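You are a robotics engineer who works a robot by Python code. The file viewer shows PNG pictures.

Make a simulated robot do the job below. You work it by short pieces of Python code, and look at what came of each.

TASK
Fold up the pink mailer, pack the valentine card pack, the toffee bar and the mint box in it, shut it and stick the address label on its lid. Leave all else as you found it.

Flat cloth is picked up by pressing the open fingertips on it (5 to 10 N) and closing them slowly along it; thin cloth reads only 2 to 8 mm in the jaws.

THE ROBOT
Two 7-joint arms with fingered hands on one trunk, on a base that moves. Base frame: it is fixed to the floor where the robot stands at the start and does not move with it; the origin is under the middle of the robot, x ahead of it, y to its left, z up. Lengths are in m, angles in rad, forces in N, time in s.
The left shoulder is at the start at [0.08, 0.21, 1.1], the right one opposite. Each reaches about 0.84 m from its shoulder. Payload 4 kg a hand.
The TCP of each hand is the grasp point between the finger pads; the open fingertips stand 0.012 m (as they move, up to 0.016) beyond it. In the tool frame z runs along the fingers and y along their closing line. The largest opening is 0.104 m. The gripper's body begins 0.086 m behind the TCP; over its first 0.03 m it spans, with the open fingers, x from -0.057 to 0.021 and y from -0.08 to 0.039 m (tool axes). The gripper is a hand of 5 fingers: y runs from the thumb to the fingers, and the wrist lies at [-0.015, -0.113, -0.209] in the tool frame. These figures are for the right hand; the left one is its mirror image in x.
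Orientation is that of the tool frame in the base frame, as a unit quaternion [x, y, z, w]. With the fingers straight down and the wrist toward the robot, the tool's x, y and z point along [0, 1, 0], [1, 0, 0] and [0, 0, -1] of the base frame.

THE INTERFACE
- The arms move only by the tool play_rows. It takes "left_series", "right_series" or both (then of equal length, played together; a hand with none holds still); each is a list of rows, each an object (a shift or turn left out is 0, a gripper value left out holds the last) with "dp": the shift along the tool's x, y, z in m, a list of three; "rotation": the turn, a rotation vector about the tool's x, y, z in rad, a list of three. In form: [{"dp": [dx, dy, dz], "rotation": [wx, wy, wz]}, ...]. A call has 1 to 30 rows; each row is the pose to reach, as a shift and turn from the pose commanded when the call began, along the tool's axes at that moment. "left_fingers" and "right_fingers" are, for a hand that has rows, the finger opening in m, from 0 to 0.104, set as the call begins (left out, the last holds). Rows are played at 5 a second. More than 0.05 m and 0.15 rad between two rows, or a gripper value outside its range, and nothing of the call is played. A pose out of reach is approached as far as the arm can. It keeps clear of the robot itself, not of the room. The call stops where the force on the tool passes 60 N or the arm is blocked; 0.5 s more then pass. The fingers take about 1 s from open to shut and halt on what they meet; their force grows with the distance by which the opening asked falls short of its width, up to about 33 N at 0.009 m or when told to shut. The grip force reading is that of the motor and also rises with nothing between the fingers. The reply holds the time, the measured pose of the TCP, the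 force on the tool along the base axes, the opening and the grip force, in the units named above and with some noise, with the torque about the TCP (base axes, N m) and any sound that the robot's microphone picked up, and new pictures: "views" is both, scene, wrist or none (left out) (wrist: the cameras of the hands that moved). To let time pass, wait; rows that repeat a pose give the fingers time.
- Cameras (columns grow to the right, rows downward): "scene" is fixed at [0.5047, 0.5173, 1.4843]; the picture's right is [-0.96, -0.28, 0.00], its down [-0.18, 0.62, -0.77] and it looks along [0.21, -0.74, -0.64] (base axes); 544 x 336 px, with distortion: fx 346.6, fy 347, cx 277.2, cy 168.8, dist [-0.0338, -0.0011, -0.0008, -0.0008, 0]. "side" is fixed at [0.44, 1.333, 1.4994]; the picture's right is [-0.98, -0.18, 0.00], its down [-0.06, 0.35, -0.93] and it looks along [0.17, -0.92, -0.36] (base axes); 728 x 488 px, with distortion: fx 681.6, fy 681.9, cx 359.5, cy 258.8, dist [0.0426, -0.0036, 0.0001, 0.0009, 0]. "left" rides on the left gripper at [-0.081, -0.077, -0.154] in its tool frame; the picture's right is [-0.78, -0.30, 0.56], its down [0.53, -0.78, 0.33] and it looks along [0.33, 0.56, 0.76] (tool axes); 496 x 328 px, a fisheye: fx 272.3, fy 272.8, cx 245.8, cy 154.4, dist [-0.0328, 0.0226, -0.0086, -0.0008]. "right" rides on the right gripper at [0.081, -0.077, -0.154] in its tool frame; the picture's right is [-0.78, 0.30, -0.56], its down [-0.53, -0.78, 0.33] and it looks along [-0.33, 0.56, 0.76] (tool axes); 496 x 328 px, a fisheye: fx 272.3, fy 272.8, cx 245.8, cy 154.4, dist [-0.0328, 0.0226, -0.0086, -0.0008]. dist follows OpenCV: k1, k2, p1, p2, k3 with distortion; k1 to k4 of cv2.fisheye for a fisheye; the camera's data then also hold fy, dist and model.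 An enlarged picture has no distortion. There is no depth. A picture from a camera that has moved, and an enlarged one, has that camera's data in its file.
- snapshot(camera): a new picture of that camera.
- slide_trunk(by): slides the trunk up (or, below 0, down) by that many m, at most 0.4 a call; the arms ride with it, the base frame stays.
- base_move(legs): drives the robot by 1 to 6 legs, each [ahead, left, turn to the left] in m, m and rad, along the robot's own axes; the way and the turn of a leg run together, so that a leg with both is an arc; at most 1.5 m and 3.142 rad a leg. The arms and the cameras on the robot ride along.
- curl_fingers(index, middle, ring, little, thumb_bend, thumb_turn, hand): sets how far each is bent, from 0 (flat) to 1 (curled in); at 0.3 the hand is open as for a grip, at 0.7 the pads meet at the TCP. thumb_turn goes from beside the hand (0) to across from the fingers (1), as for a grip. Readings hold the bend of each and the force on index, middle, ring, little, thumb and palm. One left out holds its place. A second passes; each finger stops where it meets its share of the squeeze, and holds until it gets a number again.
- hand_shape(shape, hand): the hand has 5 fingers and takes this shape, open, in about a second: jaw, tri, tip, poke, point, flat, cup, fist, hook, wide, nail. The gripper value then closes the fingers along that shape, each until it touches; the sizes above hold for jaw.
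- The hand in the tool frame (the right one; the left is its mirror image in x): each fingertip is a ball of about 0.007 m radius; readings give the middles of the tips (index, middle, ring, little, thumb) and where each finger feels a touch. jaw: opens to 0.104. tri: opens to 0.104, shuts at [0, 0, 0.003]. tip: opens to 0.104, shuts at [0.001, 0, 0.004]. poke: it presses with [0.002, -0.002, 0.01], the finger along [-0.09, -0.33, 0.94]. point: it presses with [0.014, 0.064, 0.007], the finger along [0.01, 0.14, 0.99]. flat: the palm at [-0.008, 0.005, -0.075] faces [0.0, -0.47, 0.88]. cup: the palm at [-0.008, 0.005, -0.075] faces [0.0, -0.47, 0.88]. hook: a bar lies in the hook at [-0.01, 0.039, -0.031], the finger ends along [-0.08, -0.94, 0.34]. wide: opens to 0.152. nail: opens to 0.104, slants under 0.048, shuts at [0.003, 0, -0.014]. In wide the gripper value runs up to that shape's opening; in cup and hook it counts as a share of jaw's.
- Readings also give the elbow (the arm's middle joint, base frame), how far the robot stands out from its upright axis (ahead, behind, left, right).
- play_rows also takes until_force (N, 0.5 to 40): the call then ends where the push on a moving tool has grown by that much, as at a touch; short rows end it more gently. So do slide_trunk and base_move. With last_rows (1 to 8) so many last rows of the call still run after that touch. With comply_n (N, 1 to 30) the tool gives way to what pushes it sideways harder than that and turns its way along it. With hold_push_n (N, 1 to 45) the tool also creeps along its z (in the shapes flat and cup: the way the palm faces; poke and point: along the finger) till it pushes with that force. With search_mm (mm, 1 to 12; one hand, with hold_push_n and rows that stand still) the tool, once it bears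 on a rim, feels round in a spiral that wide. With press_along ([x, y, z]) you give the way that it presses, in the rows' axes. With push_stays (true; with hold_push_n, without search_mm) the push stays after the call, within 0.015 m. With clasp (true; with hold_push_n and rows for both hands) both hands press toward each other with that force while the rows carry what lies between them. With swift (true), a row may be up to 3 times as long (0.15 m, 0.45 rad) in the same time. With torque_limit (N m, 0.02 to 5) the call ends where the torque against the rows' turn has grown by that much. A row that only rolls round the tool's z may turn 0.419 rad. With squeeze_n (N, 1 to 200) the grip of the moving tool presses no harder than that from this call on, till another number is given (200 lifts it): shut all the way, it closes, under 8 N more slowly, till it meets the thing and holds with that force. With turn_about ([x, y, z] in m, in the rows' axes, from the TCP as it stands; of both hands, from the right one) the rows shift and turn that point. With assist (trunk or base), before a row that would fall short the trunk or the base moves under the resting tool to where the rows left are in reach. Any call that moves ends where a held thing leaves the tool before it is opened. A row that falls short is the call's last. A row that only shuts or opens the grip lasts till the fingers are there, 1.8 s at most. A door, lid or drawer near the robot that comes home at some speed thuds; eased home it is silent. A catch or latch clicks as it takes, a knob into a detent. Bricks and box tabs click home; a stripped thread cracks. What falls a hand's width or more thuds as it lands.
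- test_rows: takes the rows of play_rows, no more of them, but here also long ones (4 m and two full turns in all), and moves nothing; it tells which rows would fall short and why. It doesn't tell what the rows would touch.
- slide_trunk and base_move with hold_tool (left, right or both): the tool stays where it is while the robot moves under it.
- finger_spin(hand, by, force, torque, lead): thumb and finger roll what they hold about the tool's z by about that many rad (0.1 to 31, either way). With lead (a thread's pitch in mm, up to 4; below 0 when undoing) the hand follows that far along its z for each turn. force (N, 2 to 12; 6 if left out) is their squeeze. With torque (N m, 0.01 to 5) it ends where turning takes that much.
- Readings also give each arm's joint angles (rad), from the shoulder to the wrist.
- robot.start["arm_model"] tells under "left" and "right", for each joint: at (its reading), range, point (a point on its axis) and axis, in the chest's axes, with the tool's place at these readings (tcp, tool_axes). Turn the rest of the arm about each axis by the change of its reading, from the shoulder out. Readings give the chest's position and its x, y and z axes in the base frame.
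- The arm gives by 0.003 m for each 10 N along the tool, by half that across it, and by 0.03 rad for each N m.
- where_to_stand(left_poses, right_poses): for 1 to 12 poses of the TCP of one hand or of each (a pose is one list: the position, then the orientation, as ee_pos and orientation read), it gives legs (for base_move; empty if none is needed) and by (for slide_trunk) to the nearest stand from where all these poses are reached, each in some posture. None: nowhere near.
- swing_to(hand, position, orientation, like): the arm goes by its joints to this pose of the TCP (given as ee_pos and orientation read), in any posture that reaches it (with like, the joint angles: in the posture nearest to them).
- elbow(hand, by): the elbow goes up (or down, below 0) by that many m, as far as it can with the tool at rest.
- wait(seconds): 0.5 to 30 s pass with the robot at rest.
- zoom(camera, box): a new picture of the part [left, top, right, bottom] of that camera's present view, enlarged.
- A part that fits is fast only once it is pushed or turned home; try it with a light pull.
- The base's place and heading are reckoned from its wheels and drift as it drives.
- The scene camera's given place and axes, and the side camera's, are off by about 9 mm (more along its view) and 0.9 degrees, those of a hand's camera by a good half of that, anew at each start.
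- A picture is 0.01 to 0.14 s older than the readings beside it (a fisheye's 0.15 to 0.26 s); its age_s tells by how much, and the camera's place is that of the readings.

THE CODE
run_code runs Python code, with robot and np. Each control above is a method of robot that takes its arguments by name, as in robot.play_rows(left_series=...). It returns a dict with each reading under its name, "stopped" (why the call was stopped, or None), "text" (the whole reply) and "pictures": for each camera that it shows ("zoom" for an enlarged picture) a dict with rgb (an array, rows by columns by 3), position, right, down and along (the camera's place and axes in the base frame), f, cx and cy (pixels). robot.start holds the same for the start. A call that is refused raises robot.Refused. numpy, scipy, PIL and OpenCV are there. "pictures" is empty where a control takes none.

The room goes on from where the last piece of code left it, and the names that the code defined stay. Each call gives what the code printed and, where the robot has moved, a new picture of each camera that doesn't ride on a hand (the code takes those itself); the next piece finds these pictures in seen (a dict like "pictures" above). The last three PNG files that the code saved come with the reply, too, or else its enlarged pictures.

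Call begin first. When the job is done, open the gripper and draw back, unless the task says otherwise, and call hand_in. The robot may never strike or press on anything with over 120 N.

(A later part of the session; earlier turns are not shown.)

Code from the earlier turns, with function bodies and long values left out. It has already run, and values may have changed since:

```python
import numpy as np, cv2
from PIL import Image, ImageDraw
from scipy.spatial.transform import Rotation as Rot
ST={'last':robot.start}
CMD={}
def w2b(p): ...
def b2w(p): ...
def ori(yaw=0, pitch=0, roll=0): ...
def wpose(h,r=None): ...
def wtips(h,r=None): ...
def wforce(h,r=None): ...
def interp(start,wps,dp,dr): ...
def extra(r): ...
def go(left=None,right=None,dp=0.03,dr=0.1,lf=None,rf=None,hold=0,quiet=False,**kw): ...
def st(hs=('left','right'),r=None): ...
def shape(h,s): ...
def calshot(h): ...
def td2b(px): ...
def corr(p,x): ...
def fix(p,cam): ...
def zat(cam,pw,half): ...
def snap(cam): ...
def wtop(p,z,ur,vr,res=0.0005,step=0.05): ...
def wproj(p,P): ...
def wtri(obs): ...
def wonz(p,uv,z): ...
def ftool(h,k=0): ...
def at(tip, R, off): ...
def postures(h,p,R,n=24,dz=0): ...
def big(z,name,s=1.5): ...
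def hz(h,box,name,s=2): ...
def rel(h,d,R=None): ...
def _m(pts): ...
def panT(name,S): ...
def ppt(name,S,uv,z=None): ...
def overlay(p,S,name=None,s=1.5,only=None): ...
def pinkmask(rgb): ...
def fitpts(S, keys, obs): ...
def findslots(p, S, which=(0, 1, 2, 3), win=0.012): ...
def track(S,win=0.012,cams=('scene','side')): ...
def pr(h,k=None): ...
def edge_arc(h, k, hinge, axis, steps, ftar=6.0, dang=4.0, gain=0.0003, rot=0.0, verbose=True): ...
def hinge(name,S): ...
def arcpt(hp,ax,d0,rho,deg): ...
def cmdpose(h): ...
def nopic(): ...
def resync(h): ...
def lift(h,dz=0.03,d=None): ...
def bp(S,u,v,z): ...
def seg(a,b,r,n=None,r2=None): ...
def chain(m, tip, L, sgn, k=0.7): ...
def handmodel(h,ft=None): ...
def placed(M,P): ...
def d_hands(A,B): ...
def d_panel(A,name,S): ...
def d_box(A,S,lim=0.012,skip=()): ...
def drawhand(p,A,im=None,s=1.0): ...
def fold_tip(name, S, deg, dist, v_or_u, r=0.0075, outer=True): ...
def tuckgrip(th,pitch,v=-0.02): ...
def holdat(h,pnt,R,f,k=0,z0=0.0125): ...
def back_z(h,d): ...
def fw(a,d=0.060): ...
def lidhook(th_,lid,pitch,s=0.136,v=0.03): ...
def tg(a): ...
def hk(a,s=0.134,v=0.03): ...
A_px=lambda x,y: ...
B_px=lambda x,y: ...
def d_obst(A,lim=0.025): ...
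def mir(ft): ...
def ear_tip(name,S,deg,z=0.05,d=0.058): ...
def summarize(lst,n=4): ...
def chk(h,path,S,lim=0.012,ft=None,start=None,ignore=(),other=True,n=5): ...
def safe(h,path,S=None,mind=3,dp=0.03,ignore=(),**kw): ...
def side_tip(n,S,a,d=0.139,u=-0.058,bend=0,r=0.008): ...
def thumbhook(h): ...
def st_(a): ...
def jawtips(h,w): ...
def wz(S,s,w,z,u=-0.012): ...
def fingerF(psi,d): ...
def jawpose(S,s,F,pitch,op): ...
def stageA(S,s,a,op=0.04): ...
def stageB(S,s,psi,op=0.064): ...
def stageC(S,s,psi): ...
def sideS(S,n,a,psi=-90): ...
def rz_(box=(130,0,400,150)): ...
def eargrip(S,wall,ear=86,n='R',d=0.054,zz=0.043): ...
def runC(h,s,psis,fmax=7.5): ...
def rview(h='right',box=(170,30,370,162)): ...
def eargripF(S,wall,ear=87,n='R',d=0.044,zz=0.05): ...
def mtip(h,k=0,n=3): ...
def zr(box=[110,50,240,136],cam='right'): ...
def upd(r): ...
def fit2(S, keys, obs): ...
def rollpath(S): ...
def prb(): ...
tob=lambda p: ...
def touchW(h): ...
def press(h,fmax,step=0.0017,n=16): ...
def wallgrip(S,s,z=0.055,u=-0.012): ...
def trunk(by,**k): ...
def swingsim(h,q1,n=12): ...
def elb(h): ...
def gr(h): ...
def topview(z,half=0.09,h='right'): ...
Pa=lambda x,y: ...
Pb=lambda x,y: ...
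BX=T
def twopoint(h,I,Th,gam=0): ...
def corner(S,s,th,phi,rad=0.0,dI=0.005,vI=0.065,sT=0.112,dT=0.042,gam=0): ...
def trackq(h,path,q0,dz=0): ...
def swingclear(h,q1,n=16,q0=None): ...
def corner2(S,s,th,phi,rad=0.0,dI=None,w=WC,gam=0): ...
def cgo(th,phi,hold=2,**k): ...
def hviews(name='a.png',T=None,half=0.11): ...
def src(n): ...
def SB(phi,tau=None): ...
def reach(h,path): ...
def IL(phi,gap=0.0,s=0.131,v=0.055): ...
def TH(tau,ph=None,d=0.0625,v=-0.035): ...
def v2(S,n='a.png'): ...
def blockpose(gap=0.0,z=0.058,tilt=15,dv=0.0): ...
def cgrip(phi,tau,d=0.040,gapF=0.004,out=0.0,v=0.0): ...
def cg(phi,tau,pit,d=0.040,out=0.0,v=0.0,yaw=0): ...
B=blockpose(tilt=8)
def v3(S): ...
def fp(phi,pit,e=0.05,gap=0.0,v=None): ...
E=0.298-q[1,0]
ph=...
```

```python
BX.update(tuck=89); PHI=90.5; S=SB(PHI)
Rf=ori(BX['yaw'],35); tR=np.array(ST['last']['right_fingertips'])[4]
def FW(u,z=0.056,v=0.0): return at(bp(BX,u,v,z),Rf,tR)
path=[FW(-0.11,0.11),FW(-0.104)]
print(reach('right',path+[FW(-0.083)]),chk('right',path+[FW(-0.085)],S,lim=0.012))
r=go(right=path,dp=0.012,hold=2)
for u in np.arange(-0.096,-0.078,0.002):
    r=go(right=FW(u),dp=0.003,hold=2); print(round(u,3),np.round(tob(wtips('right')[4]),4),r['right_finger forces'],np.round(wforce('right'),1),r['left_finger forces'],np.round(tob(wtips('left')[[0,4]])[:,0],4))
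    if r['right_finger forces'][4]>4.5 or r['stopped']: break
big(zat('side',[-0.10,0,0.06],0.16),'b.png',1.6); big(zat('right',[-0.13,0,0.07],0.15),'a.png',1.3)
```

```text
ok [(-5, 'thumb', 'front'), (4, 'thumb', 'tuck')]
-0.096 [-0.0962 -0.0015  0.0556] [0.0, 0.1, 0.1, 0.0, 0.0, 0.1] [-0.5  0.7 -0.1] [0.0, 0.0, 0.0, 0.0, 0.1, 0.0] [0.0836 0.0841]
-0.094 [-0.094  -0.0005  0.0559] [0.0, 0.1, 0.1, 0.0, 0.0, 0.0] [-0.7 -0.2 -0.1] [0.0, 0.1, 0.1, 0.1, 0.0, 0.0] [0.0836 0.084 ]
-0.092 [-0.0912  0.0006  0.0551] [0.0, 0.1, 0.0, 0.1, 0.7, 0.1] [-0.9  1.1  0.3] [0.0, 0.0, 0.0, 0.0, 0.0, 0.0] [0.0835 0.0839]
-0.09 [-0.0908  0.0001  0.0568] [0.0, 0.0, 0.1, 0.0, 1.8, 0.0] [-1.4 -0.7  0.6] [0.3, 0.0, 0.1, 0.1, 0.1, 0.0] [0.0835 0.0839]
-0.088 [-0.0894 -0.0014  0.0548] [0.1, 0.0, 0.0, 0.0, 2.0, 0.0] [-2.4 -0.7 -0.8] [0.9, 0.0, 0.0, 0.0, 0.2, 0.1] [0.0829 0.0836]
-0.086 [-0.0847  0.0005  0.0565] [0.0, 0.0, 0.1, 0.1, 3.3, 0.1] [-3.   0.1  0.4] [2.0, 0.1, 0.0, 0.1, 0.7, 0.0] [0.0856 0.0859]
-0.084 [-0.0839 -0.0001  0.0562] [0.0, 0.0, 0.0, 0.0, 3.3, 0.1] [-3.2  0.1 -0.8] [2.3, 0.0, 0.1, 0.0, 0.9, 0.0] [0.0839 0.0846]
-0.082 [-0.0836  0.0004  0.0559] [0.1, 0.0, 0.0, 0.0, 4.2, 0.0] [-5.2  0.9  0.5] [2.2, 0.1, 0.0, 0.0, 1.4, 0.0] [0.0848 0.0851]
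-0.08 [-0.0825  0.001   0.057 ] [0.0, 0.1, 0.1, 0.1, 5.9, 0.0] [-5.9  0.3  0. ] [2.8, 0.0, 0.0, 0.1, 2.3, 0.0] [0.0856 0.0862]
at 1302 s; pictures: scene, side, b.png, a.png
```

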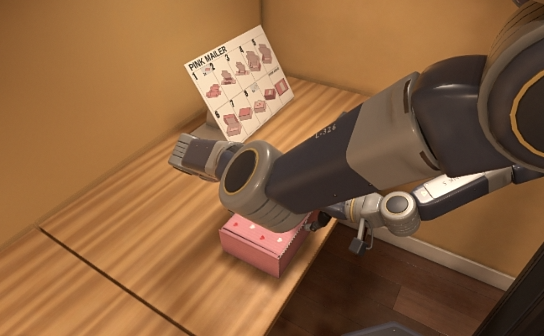

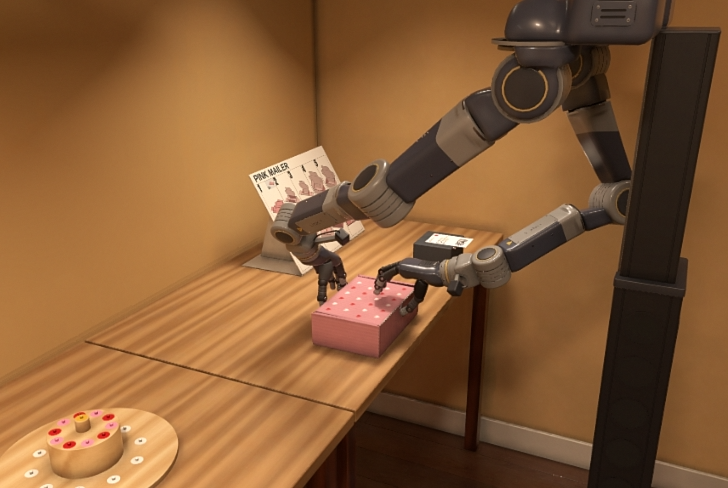

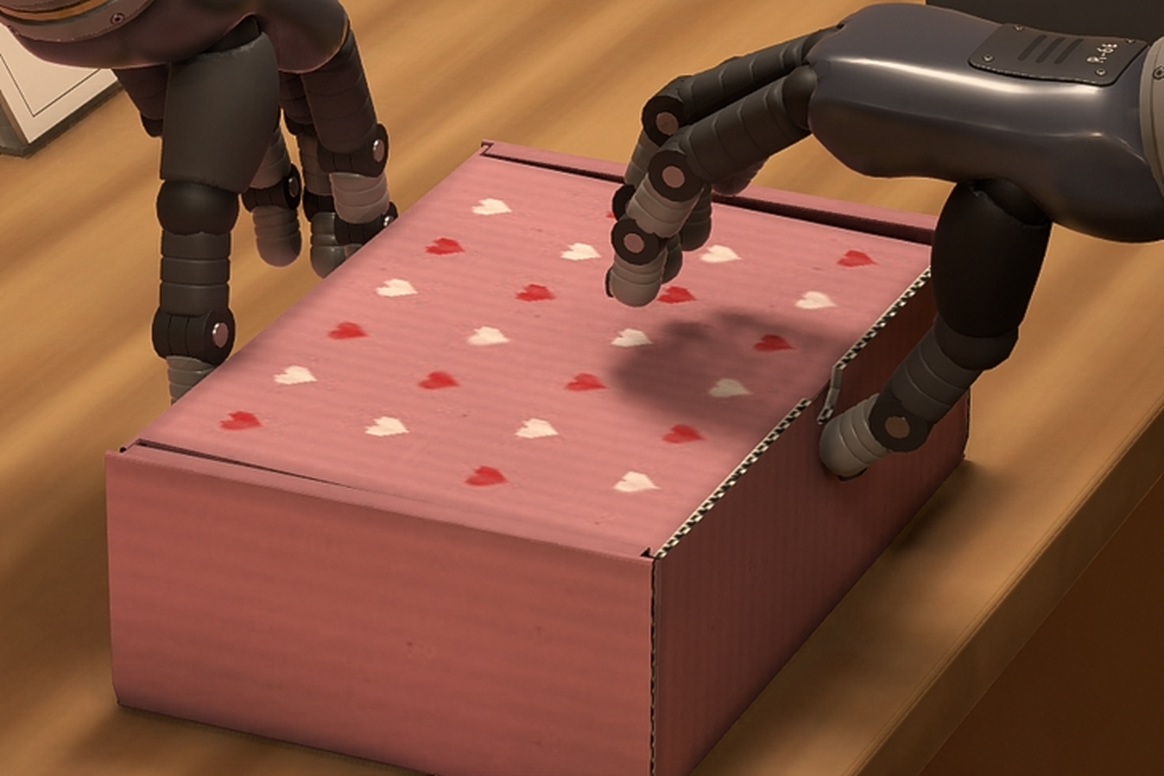

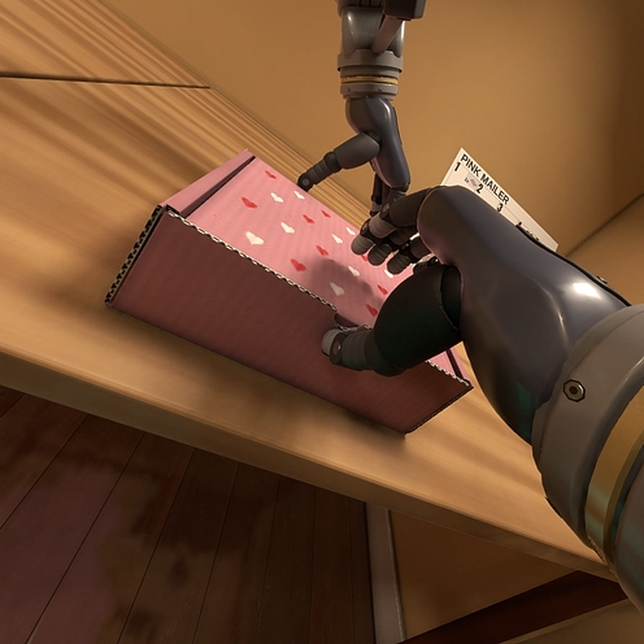

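```python
r=go(right=FW(-0.0825),dp=0.003,hold=1); r=upd(robot.wait(seconds=20)); pr('right',4)
r=go(right=[FW(-0.092),FW(-0.105),FW(-0.115,0.12)],dp=0.005,hold=1)
r=go(left=[blockpose(0.02,tilt=8),(blockpose(0.02,tilt=8)[0]+[0,0.03,0.12],B[1])],dp=0.015,hold=1); r=upd(robot.wait(seconds=3))
b=zat('side',[-0.10,0,0.06],0.17); big(b,'b.png',1.6); a=zat('right',[-0.11,0,0.07],0.15); big(a,'a.png',1.3); c=zat('left',[-0.09,0,0.07],0.15); big(c,'c.png',1.3)
```

```text
r [-0.1749 -0.0049  0.057 ] F [-4.9  0.2  0.3] [0.0, 0.1, 0.1, 0.0, 4.9, 0.0] [-0.0002, -0.0313, 0.0065]
at 1336 s; pictures: scene, side, b.png, a.png, c.png
```

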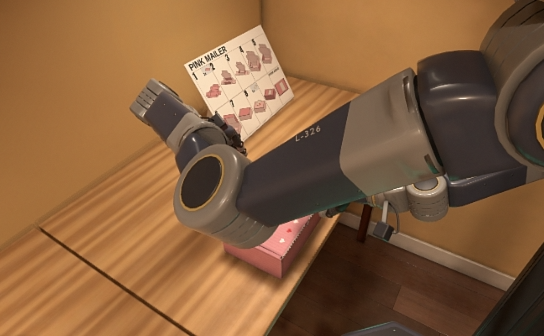

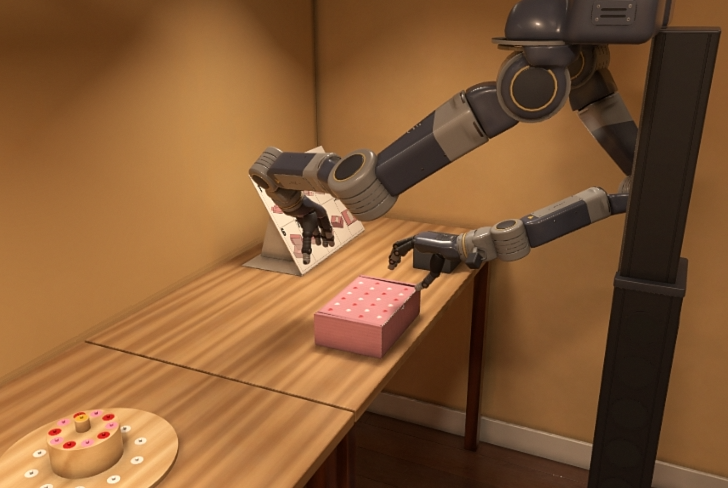

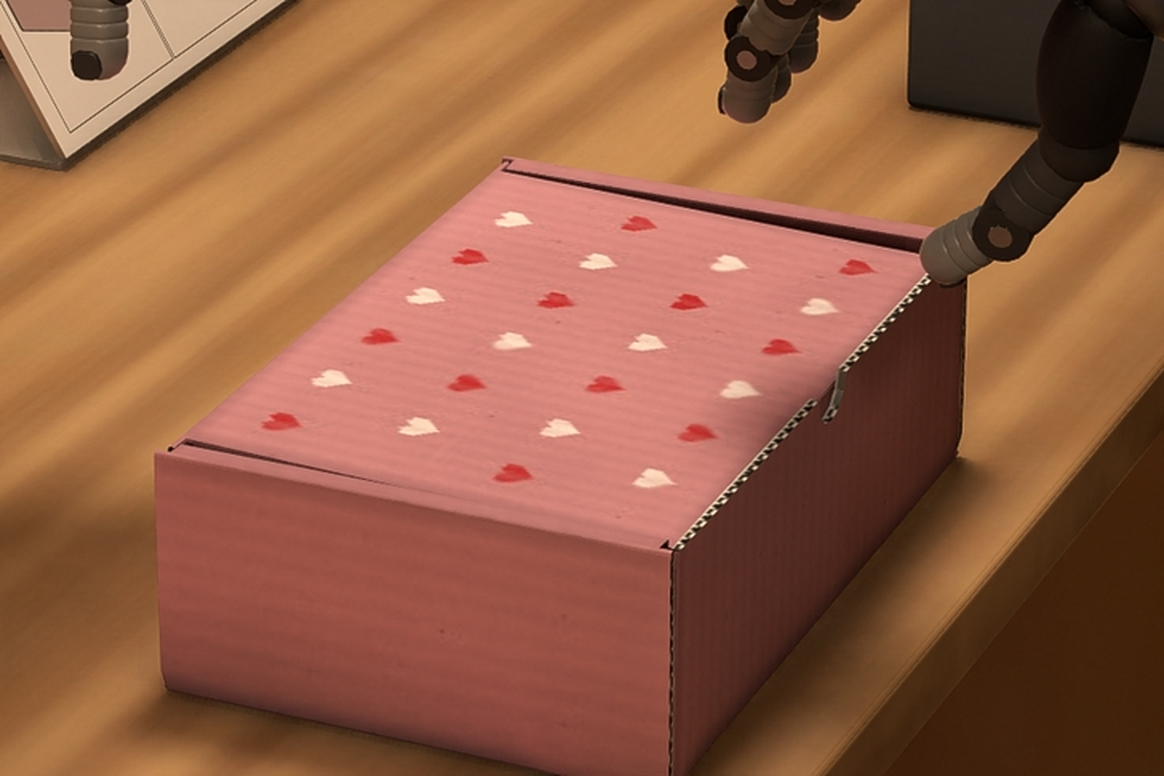

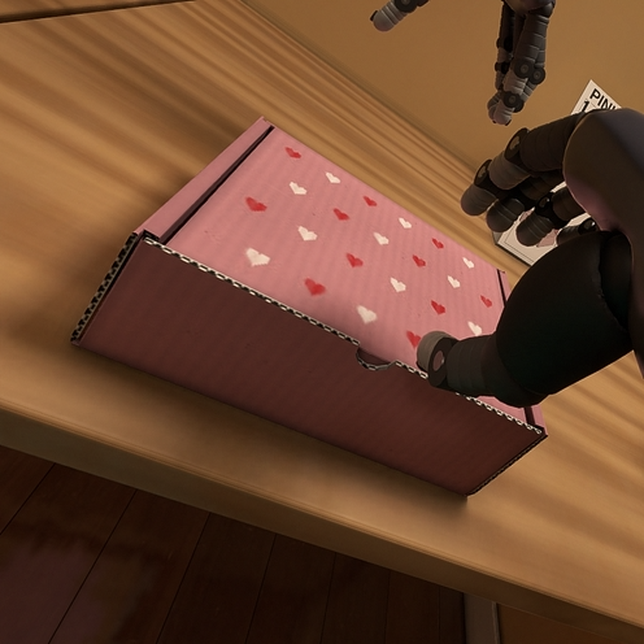

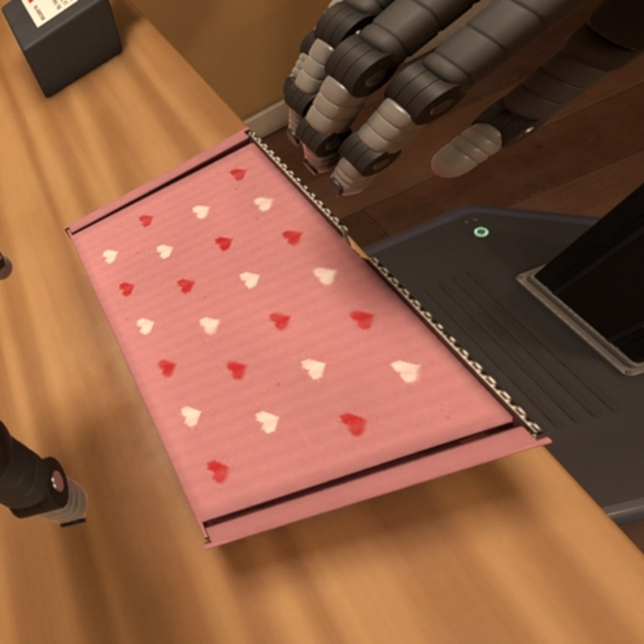

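```python
pL=[(np.array([-0.03,0.2,0.24]),ori(-70,25)),(np.array([-0.10,0.27,0.22]),ori(-45,25))]
print(reach('left',pL))
pR=[(CMD['right'][0]+[0,0,0.05],CMD['right'][1]),(np.array([-0.17,-0.20,0.20]),ori(0,35)),(np.array([-0.19,-0.40,0.17]),ori(-10,45))]
print(reach('right',pR))
r=go(left=pL,dp=0.03,hold=1); st()
a=zat('scene',[-0.13,-0.445,0.06],0.11); big(a,'a.png',1.6)
b=zat('side',[-0.13,-0.445,0.06],0.11); big(b,'b.png',1.4)
c=zat('scene',[0.21,-0.33,0.09],0.17); big(c,'c.png',1.8)
```

```text
ok
ok
left t 1341.5 p [-0.0983  0.2696  0.2184] err [ 1.7 -0.4 -1.6] rerr [-0.006  0.003 -0.005] F [-0.1 -1.2  0.3] w 0.096 ff [0.0, 0.0, 0.0, 0.1, 0.1, 0.1] q [1.686, 0.302, -1.141, 1.635, 1.314, -1.422, -1.272]
right t 1341.5 p [-0.1803 -0.0036  0.144 ] err [-0.4  0.9  0.3] rerr [-0.005 -0.002  0.001] F [-0.4 -0.2 -0.7] w 0.0554 ff [0.0, 0.0, 0.1, 0.1, 0.0, 0.1] q [0.199, -0.546, -0.827, 1.613, -1.892, -0.639, 1.689]
at 1343 s; pictures: scene, side, a.png, b.png, c.png
```

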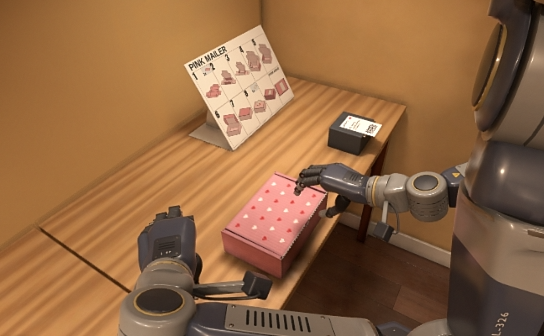

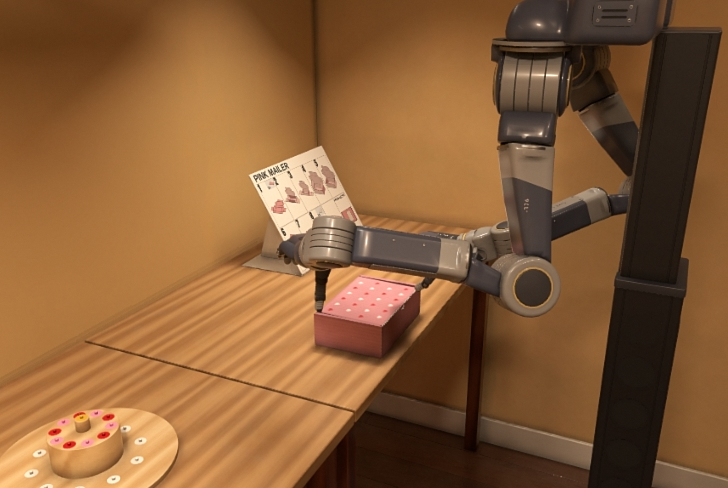

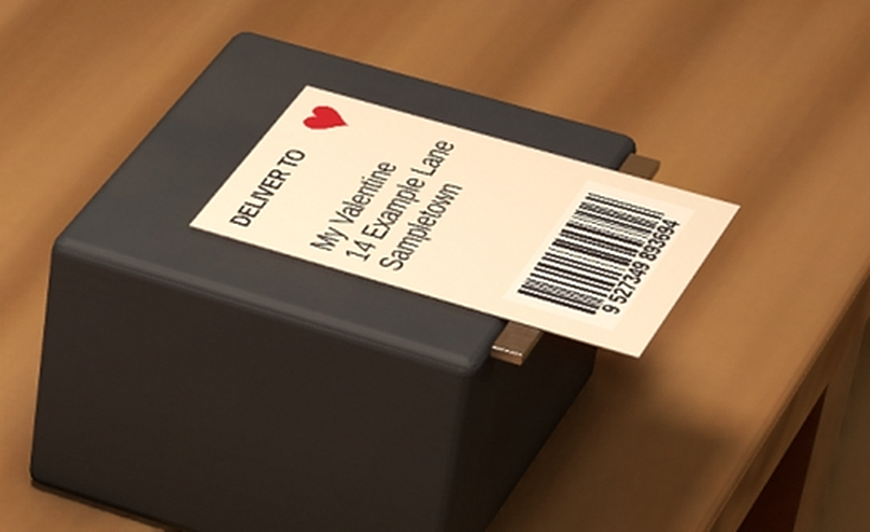

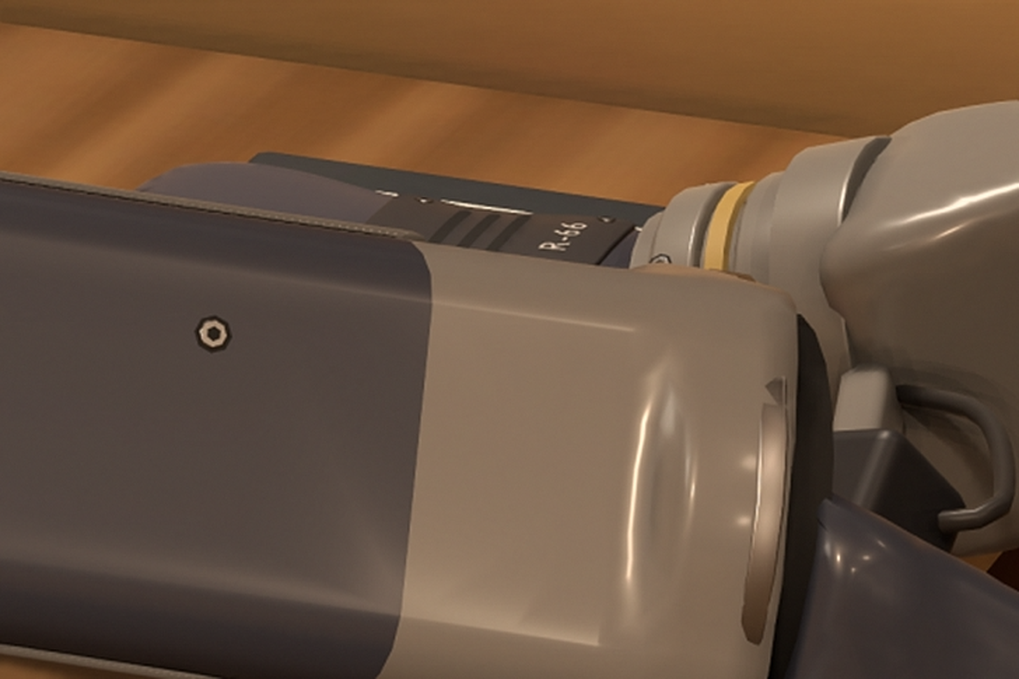

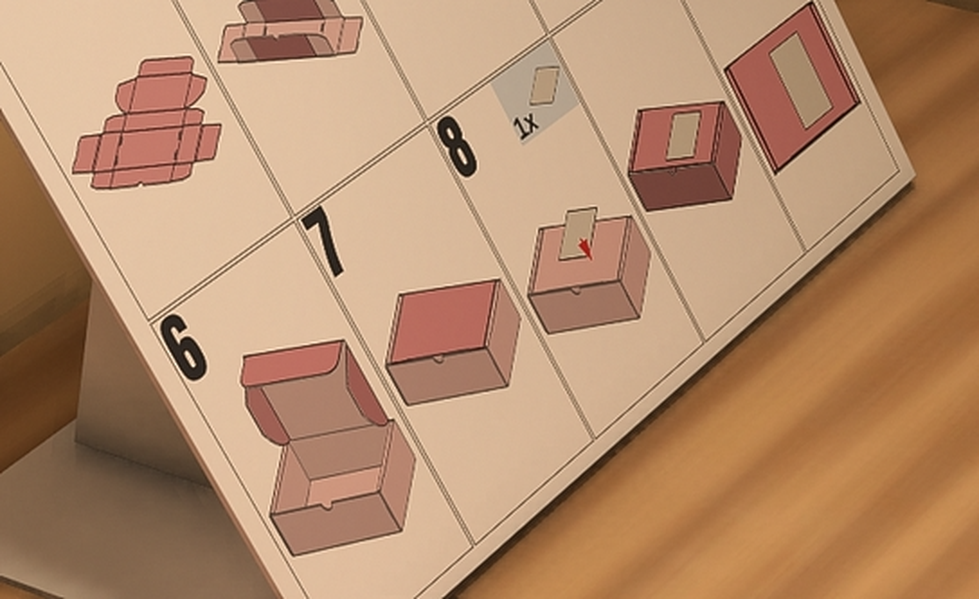

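```python
def up(yaw=0,t=0): return ori(yaw,90-t)*Rot.from_rotvec([0,0,np.pi])
PK=(np.array([-0.186,-0.447,0.0745]),up()); PRE=(PK[0]+[-0.05,0,0],up()); PLC=(np.array([-0.14,-0.004,0.115]),up(0,22))
LP=at([-0.045,0,0.083],ori(-70,25),jawtips('left',0)[0]); LP2=at([-0.045,0,0.083],ori(-45,10),jawtips('left',0)[0])
for du in (0,-0.07,-0.12,-0.17):
  for dz in (0,-0.08,-0.15):
    sh=lambda P:(P[0]-[du,0,0],P[1]); o=[]
    for h,P in (('right',PRE),('right',PK),('right',PLC),('left',LP),('left',LP2)):
        ps=postures(h,*sh(P),n=8,dz=dz); o.append(round(float(ps[0][0]),2) if ps else None)
        if P is PK and ps: qq=np.round(ps[0][1],1)
    print(du,dz,o,qq)
```

```text
0 0 [0.85, 0.97, 0.74, 0.96, 1.22] [ 0.6 -0.2  0.6  1.3  1.1 -1.   1.5]
0 -0.08 [0.74, 0.86, 0.48, 0.85, 0.98] [ 0.6 -0.2  0.6  1.6  1.  -1.1  1.7]
0 -0.15 [0.59, 0.7, 0.23, 0.75, 0.78] [ 0.6 -0.2  0.6  1.9  1.  -1.3  1.9]
-0.07 0 [1.01, 1.1, 0.76, 0.62, 1.03] [ 0.5 -0.1  0.5  1.2  1.1 -0.9  1.6]
-0.07 -0.08 [0.9, 0.98, 0.55, 0.9, 1.03] [ 0.4 -0.1  0.5  1.6  0.9 -1.   1.9]
-0.07 -0.15 [0.73, 0.79, 0.32, 0.8, 0.83] [ 0.5 -0.1  0.5  1.8  0.8 -1.2  2.1]
-0.12 0 [1.1, 1.12, 0.81, 0.12, 0.78] [ 0.3  0.1  0.6  1.2  1.  -0.8  1.7]
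-0.12 -0.08 [0.98, 1.04, 0.58, 0.65, 1.04] [ 0.4  0.   0.5  1.5  0.8 -1.   2. ]
-0.12 -0.15 [0.79, 0.86, 0.43, 0.88, 0.89] [ 0.4  0.   0.5  1.7  0.7 -1.1  2.1]
-0.17 0 [1.12, 1.0, 0.81, None, 0.4] [ 0.2  0.2  0.7  1.   0.9 -0.8  1.7]
-0.17 -0.08 [1.04, 1.01, 0.64, 0.1, 0.75] [ 0.2  0.1  0.6  1.4  0.7 -0.9  2. ]
-0.17 -0.15 [0.86, 0.84, 0.58, 0.51, 0.92] [ 0.2  0.2  0.7  1.6  0.6 -1.1  2.2]
at 1343 s; pictures: none, as the robot has not moved
```

```python
pR=[(CMD['right'][0]+[0,0,0.05],CMD['right'][1]),(np.array([-0.14,-0.22,0.22]),ori(0,30)),(np.array([-0.13,-0.33,0.24]),ori(0,25))]
print(reach('right',pR)); r=go(right=pR,dp=0.03,hold=1); st('right')
AXH=np.array([0,0.6035,0.7974]); WT=np.array([-0.0145,-0.114,-0.209])
p0,R0_=CMD['right']; w0=p0+R0_.apply(WT)
def rollpath(sg): return [at(w0,R0_*Rot.from_rotvec(AXH*sg*a),WT) for a in (np.pi/3,2*np.pi/3,np.pi)]
rest=[(PRE[0]+[0,0,0.06],up(0,5)),PRE,PK,(PK[0]+[0,0,0.07],up()),(PLC[0]+[0,0,0.04],up(0,10)),PLC]
for sg in (1,-1):
    pp=rollpath(sg)+rest; print(sg,reach('right',pp))
    tq=trackq('right',interp(CMD['right'],pp,0.05,0.2),np.array(ST['last']['right_joint angles']))
    for x in tq[::5]+tq[-1:]: print('  ',round(float(x[0]),2),np.round(x[1],2))
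```

```text
ok
right t 1348.1 p [-0.1272 -0.33    0.2408] err [ 2.8 -0.   0.8] rerr [-0.002 -0.003  0.002] F [ 0.1 -0.5 -0.2] w 0.0554 ff [0.0, 0.0, 0.0, 0.0, 0.0, 0.1] q [-0.991, -0.969, 0.909, 2.084, 0.188, -0.379, 0.6]
1 r5 joint 7 at its end  0.018/1.693
   0.21 [-0.97 -0.95  0.92  2.08  0.27 -0.38  0.67]
   0.39 [-0.78 -0.76  0.92  2.08  0.59 -0.48  1.04]
   0.5 [-0.52 -0.56  0.87  2.07  0.77 -0.63  1.53]
   0.5 [-0.24 -0.44  0.72  2.07  0.82 -0.74  2.2 ]
   0.55 [-0.13 -0.6   0.79  1.86  1.18 -0.76  2.12]
   0.78 [-0.18 -0.37  0.93  1.32  1.43 -0.76  1.57]
   0.53 [ 0.19 -0.63  0.19  1.88  0.74 -0.52  2.33]
   0.05 [ 1.14 -1.1  -0.75  1.75 -0.26 -0.26  2.45]
   0.0 [ 1.33 -1.15 -0.87  1.57 -0.92 -0.41  2.95]
-1 r5 joint 7 at its end  0.018/1.693
   0.15 [-1.03 -1.    0.91  2.08  0.12 -0.38  0.53]
   0.01 [-1.16 -1.14  0.85  2.08 -0.26 -0.39  0.18]
   0.0 [-1.18 -1.15  0.84  2.08 -0.3  -0.4  -0.64]
   0.0 [-1.17 -1.15  0.83  2.08 -0.35 -0.4  -1.47]
   0.0 [-0.88 -1.15  0.68  1.86 -0.15 -0.06 -2.18]
   0.33 [-0.86 -0.82  0.74  1.32 -0.43  0.24 -2.14]
   0.29 [-0.81 -0.86  0.42  1.88 -0.46 -0.36 -2.12]
   0.81 [-0.83 -0.22 -0.12  1.75 -0.7  -1.12 -2.03]
   0.74 [-0.83  0.01 -0.12  1.57 -0.45 -1.27 -2.13]
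at 1350 s; pictures: scene, side
```

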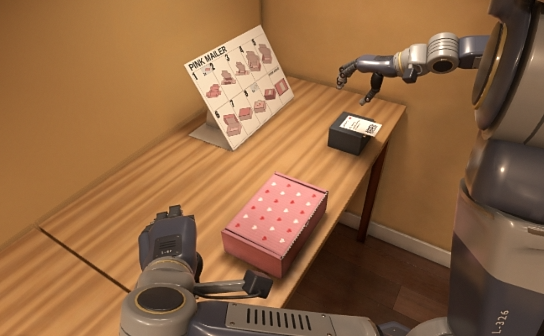

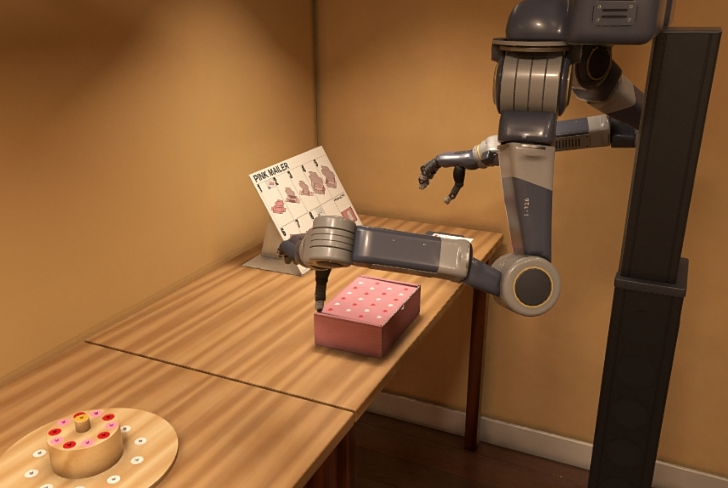

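```python
r=upd(robot.base_move(legs=[[-0.10,0,0]],hold_tool='both')); print(extra(r), r['stopped']); st()
print(b2w(np.array(r['chest position'])),b2w(np.array(r['right_elbow'])))
for sg in (1,-1):
    pp=rollpath(sg)+rest
    print(sg,reach('right',[at(w0,R0_*Rot.from_rotvec(AXH*sg*a),WT) for a in (1,2,3.0)]))
    tq=trackq('right',interp(CMD['right'],pp,0.05,0.2),np.array(ST['last']['right_joint angles']))
    for x in tq[::5]+tq[-1:]: print('  ',round(float(x[0]),2),np.round(x[1],2))
```

```text
[] None
left t 1354.9 p [-0.0969  0.2686  0.2199] err [ 3.1 -1.4 -0.1] rerr [-0.002  0.004 -0.009] F [ 0.1 -0.8 -0.5] w 0.096 ff [0.1, 0.0, 0.0, 0.0, 0.0, 0.1] q [1.215, 0.581, -1.007, 1.325, 1.471, -1.15, -1.222]
right t 1354.9 p [-0.1269 -0.3304  0.2401] err [ 3.1 -0.4  0.1] rerr [-0.002 -0.001 -0.002] F [-0.1 -0.   0.1] w 0.0554 ff [0.0, 0.0, 0.0, 0.1, 0.0, 0.0] q [-1.438, -0.845, 1.25, 1.848, 0.269, -0.517, 0.595]
[-0.6316 -0.0066  0.5771] [-0.6061 -0.4392  0.3827]
1 ok
   0.34 [-1.42 -0.81  1.28  1.84  0.34 -0.52  0.66]
   0.57 [-1.29 -0.5   1.41  1.84  0.53 -0.65  1.02]
   0.66 [-1.21 -0.18  1.58  1.84  0.6  -0.81  1.47]
   0.65 [-1.22 -0.02  1.71  1.84  0.59 -0.89  2.17]
   0.32 [-1.25  0.21  2.25  1.72  0.69 -1.15  1.94]
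   0.33 [-1.32 -0.01  2.24  1.19  1.03 -0.84  1.64]
   0.19 [-1.46  0.55  2.38  1.72  0.49 -0.91  1.82]
   0.25 [-1.5   1.2   2.32  1.57 -0.02 -0.31  1.81]
   0.0 [-1.17  1.43  2.57  1.34 -0.45 -0.12  1.75]
-1 ok
   0.24 [-1.47 -0.91  1.23  1.84  0.23 -0.5   0.53]
   0.02 [-1.58 -1.13  1.09  1.84 -0.08 -0.48  0.21]
   0.0 [-1.6  -1.15  1.07  1.85 -0.12 -0.49 -0.6 ]
   0.0 [-1.6  -1.15  1.06  1.85 -0.15 -0.49 -1.44]
   0.03 [-1.32 -1.12  0.85  1.72 -0.22 -0.23 -1.85]
   0.39 [-1.27 -0.76  0.95  1.2  -0.36  0.11 -2.04]
   0.35 [-1.39 -0.8   0.78  1.72 -0.28 -0.52 -1.99]
   0.25 [-1.61  0.02  0.94  1.57 -0.55 -0.99 -2.32]
   0.44 [-1.42  0.33  0.95  1.34 -0.55 -1.07 -2.56]
at 1357 s; pictures: scene, side
```

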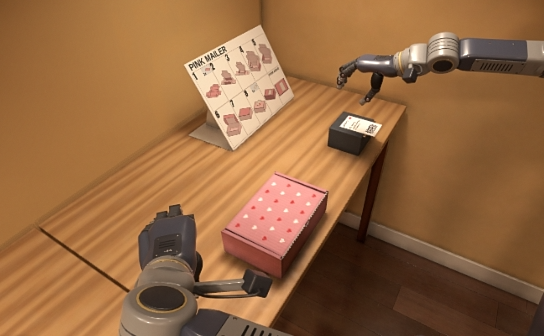

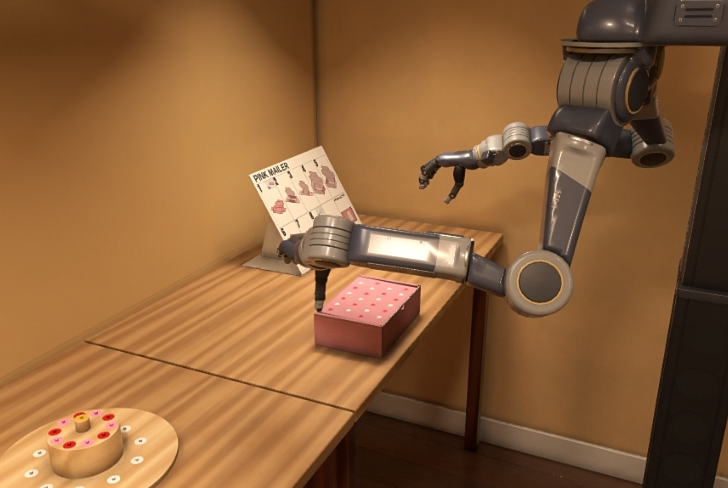

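```python
for P in rollpath(-1):
    r=go(right=P,dp=0.03,dr=0.12); print(r['right_joint angles'],np.round(b2w(np.array(r['right_elbow'])),3))
shape('right','tri'); r=go(right=CMD['right'],rf=0.024,hold=8,squeeze_n=6); print(np.array(r['right_fingertips'])); st('right')
print(reach('right',rest+[(PLC[0]+[-0.05,0,0],up(0,25))]))
```

```text
[-1.504, -0.974, 1.187, 1.852, 0.129, -0.501, -0.173] [-0.594 -0.467  0.413]
[-1.491, -0.958, 1.192, 1.852, 0.136, -0.492, -1.244] [-0.599 -0.465  0.407]
[-1.504, -0.988, 1.173, 1.854, 0.096, -0.49, -2.225] [-0.597 -0.469  0.415]
[[ 0.0088  0.0188  0.004 ]
 [-0.0091  0.0196  0.0042]
 [-0.0251 -0.0063 -0.055 ]
 [-0.0369 -0.008  -0.0609]
 [-0.0002 -0.0201  0.003 ]]
right t 1370.4 p [-0.097  -0.3605  0.3032] err [ 0.1 -1.5  0.9] rerr [-0.005  0.001 -0.001] F [ 0.  -0.4  0.1] w 0.0244 ff [0.1, 0.1, 0.0, 0.1, 0.1, 0.0] q [-1.504, -0.988, 1.173, 1.854, 0.096, -0.49, -2.224]
ok
at 1371 s; pictures: scene, side
```

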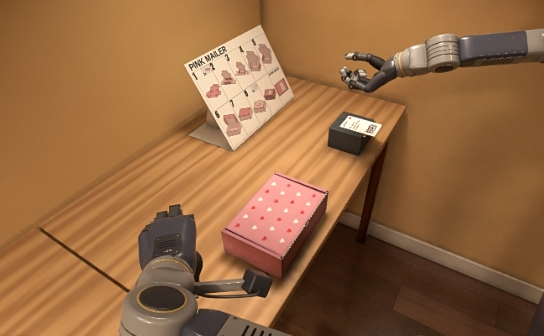

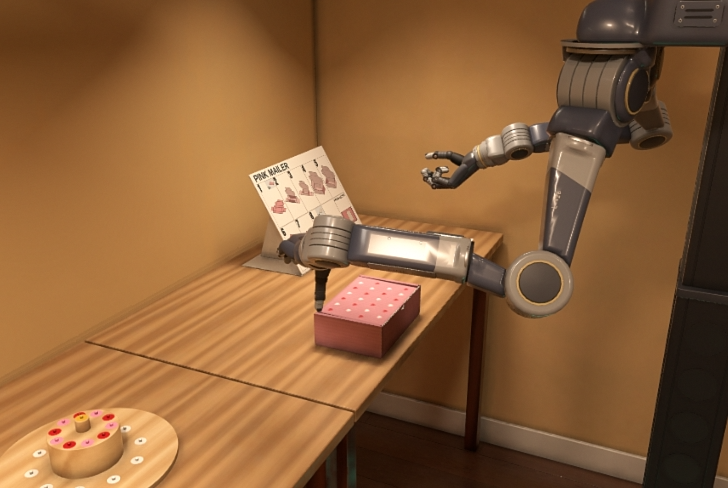

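```python
pp=[(np.array([-0.15,-0.2,0.22]),up(0,10)),(np.array([-0.14,-0.004,0.15]),up(0,22))]
print(reach('right',pp)); r=go(right=pp,dp=0.03,rf=0.0,hold=6); st('right'); print(np.array(r['right_fingertips']))
S=dict(SB(90.5),front=89.5,u=-0.0955,v=-0.004,yaw=0.5)
b=zat('side',[-0.14,0,0.11],0.15); c=zat('right',[-0.09,0,0.075],0.17); a=zat('scene',[-0.1,0,0.07],0.17)
def drawhand(im,p,h,s):
    d=ImageDraw.Draw(im,'RGBA'); A=placed(handmodel(h),wpose(h))
    for x,n in zip(*A):
        if n in('index','middle','thumb'):
            uv=(wproj(p,x[:3])[0]+0.5)*s-0.5; rr=x[3]/np.linalg.norm(w2b(x[:3])-p['position'])*p['f']*s
            d.ellipse([uv[0]-rr,uv[1]-rr,uv[0]+rr,uv[1]+rr],outline=(0,255,255,120))
    return im
drawhand(overlay(b,S,None,1.6,only=['lid','front','outL','outR']),b,'right',1.6).save('b.png')
overlay(c,S,'c.png',1.6,only=['lid','front','outL','outR']); overlay(a,S,'a.png',1.6,only=['lid','front','outL','outR'])
```

```text
ok
right t 1377.3 p [-0.1397 -0.0044  0.1512] err [ 0.3 -0.4  1.2] rerr [-0.006 -0.004  0.002] F [0.2 0.1 0.1] w 0.0 ff [0.1, 0.0, 0.0, 0.1, 0.0, 0.0] q [-1.452, 0.367, 0.983, 1.442, -0.567, -1.162, -2.627]
[[ 0.0094  0.0029  0.0036]
 [-0.0085  0.0042  0.0029]
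 [-0.0254 -0.0036 -0.0649]
 [-0.0368 -0.0061 -0.0721]
 [ 0.0004 -0.0042  0.0027]]
at 1378 s; pictures: scene, side, b.png, c.png, a.png
```

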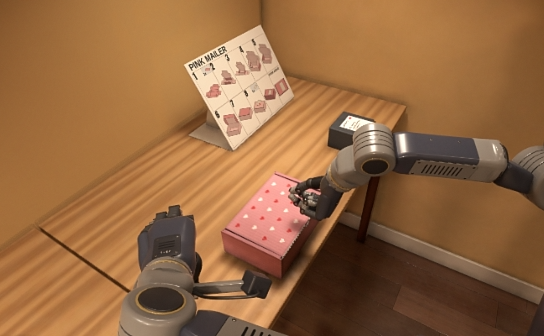

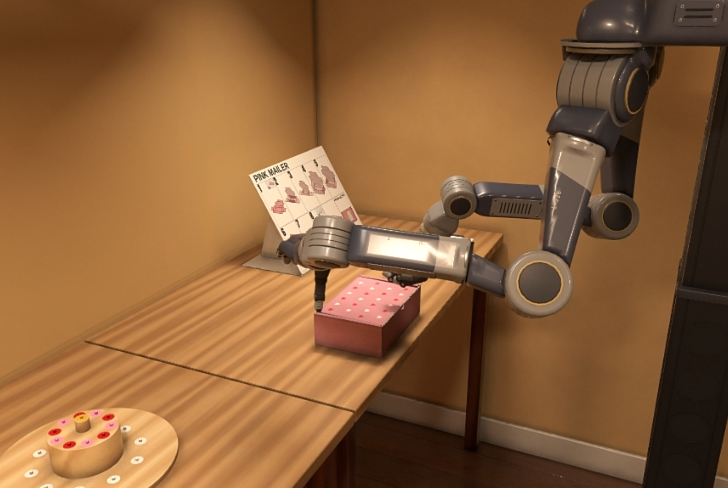

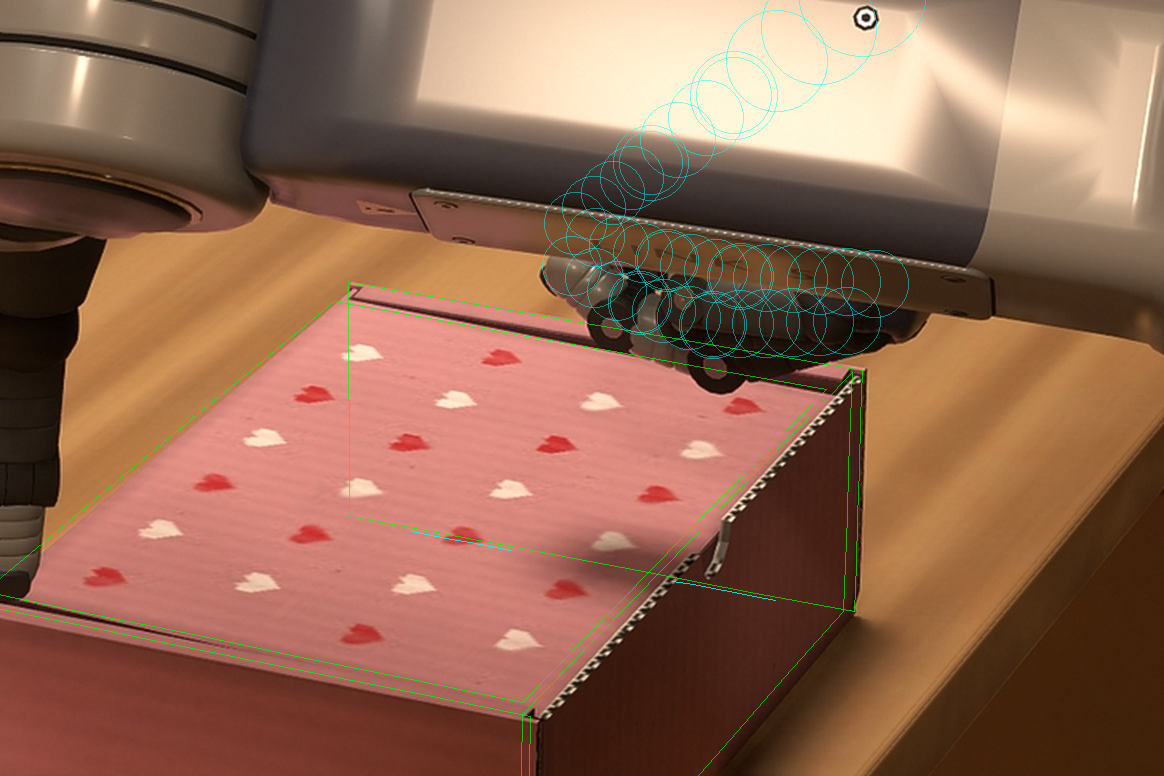

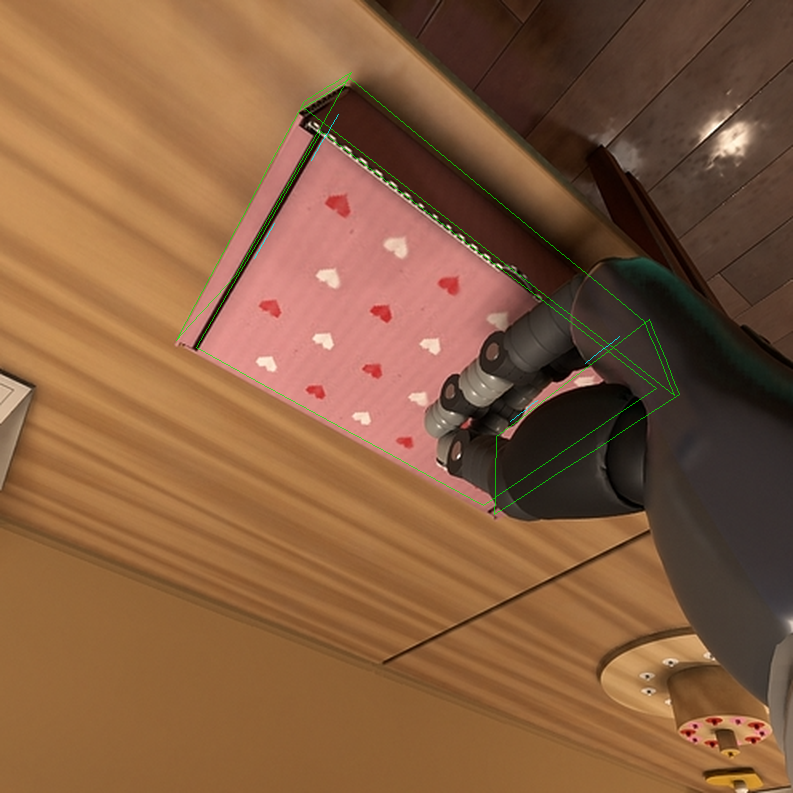

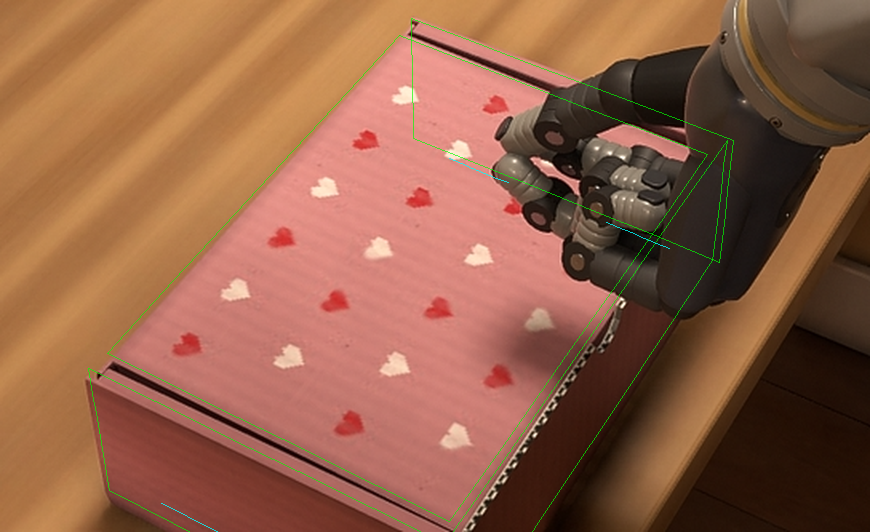

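```python
def onv(p,px,v):
    A=wonz(p,px,0.0); C=b2w(p['position']); A=np.array(A).reshape(-1)[:3]; t=(v-C[1])/(A[1]-C[1]); return C+t*(A-C)
p,R=wpose('right')
for px,v in (((715,370),0.04),((715,370),0.012),((612,330),0.012)):
    X=onv(b,Pb(px) if callable(Pb) and False else (np.array(px)+0.5)/1.6-0.5,v); print(np.round(X,4),np.round(R.inv().apply(X-p),4))
BX.update(u=-0.096,v=-0.004,yaw=0.4,front=89)
pp=[(np.array([-0.16,-0.1,0.19]),up(0,15)),(np.array([-0.22,-0.35,0.17]),up(0,5)),(PRE[0]+[0,0,0.05],up())]
print(reach('right',pp+[PRE,PK])); r=go(right=pp,dp=0.03,rf=0.024,hold=3); st('right'); print(np.round(b2w(np.array(r['right_elbow'])),3))
LAB=np.array([[-0.1923,-0.4095,0.0745],[-0.1923,-0.4845,0.0745],[-0.079,-0.4845,0.0745],[-0.079,-0.4095,0.0745]])
def ovl(p,Q,name=None,s=1.5,im=None):
    im=im or Image.fromarray(p['rgb']).resize((int(p['rgb'].shape[1]*s),int(p['rgb'].shape[0]*s)),Image.LANCZOS); d=ImageDraw.Draw(im,'RGBA')
    uv=(wproj(p,np.vstack([Q,Q[:1]]))+0.5)*s-0.5; d.line([tuple(x) for x in uv],fill=(0,200,255,200),width=1)
    if name: im.save(name)
    return im
c1=zat('right',[-0.15,-0.447,0.07],0.10); ovl(c1,LAB,'c.png',1.6)
```

```text
[-0.1926  0.04    0.1409] [-0.0446  0.0289 -0.0453]
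[-0.1815  0.012   0.128 ] [-0.0166  0.037  -0.0303]
[-0.1533  0.012   0.134 ] [-0.0166  0.0209 -0.0062]
ok
right t 1384.6 p [-0.235  -0.4476  0.1261] err [ 1.  -0.6  1.6] rerr [-0.005  0.    -0.001] F [-0.3 -0.1 -0.4] w 0.0241 ff [0.0, 0.1, 0.1, 0.0, 0.1, 0.0] q [-1.086, -0.96, 0.789, 1.491, -0.136, 0.044, -2.203]
[-0.687 -0.436  0.415]
at 1385 s; pictures: scene, side, c.png
```

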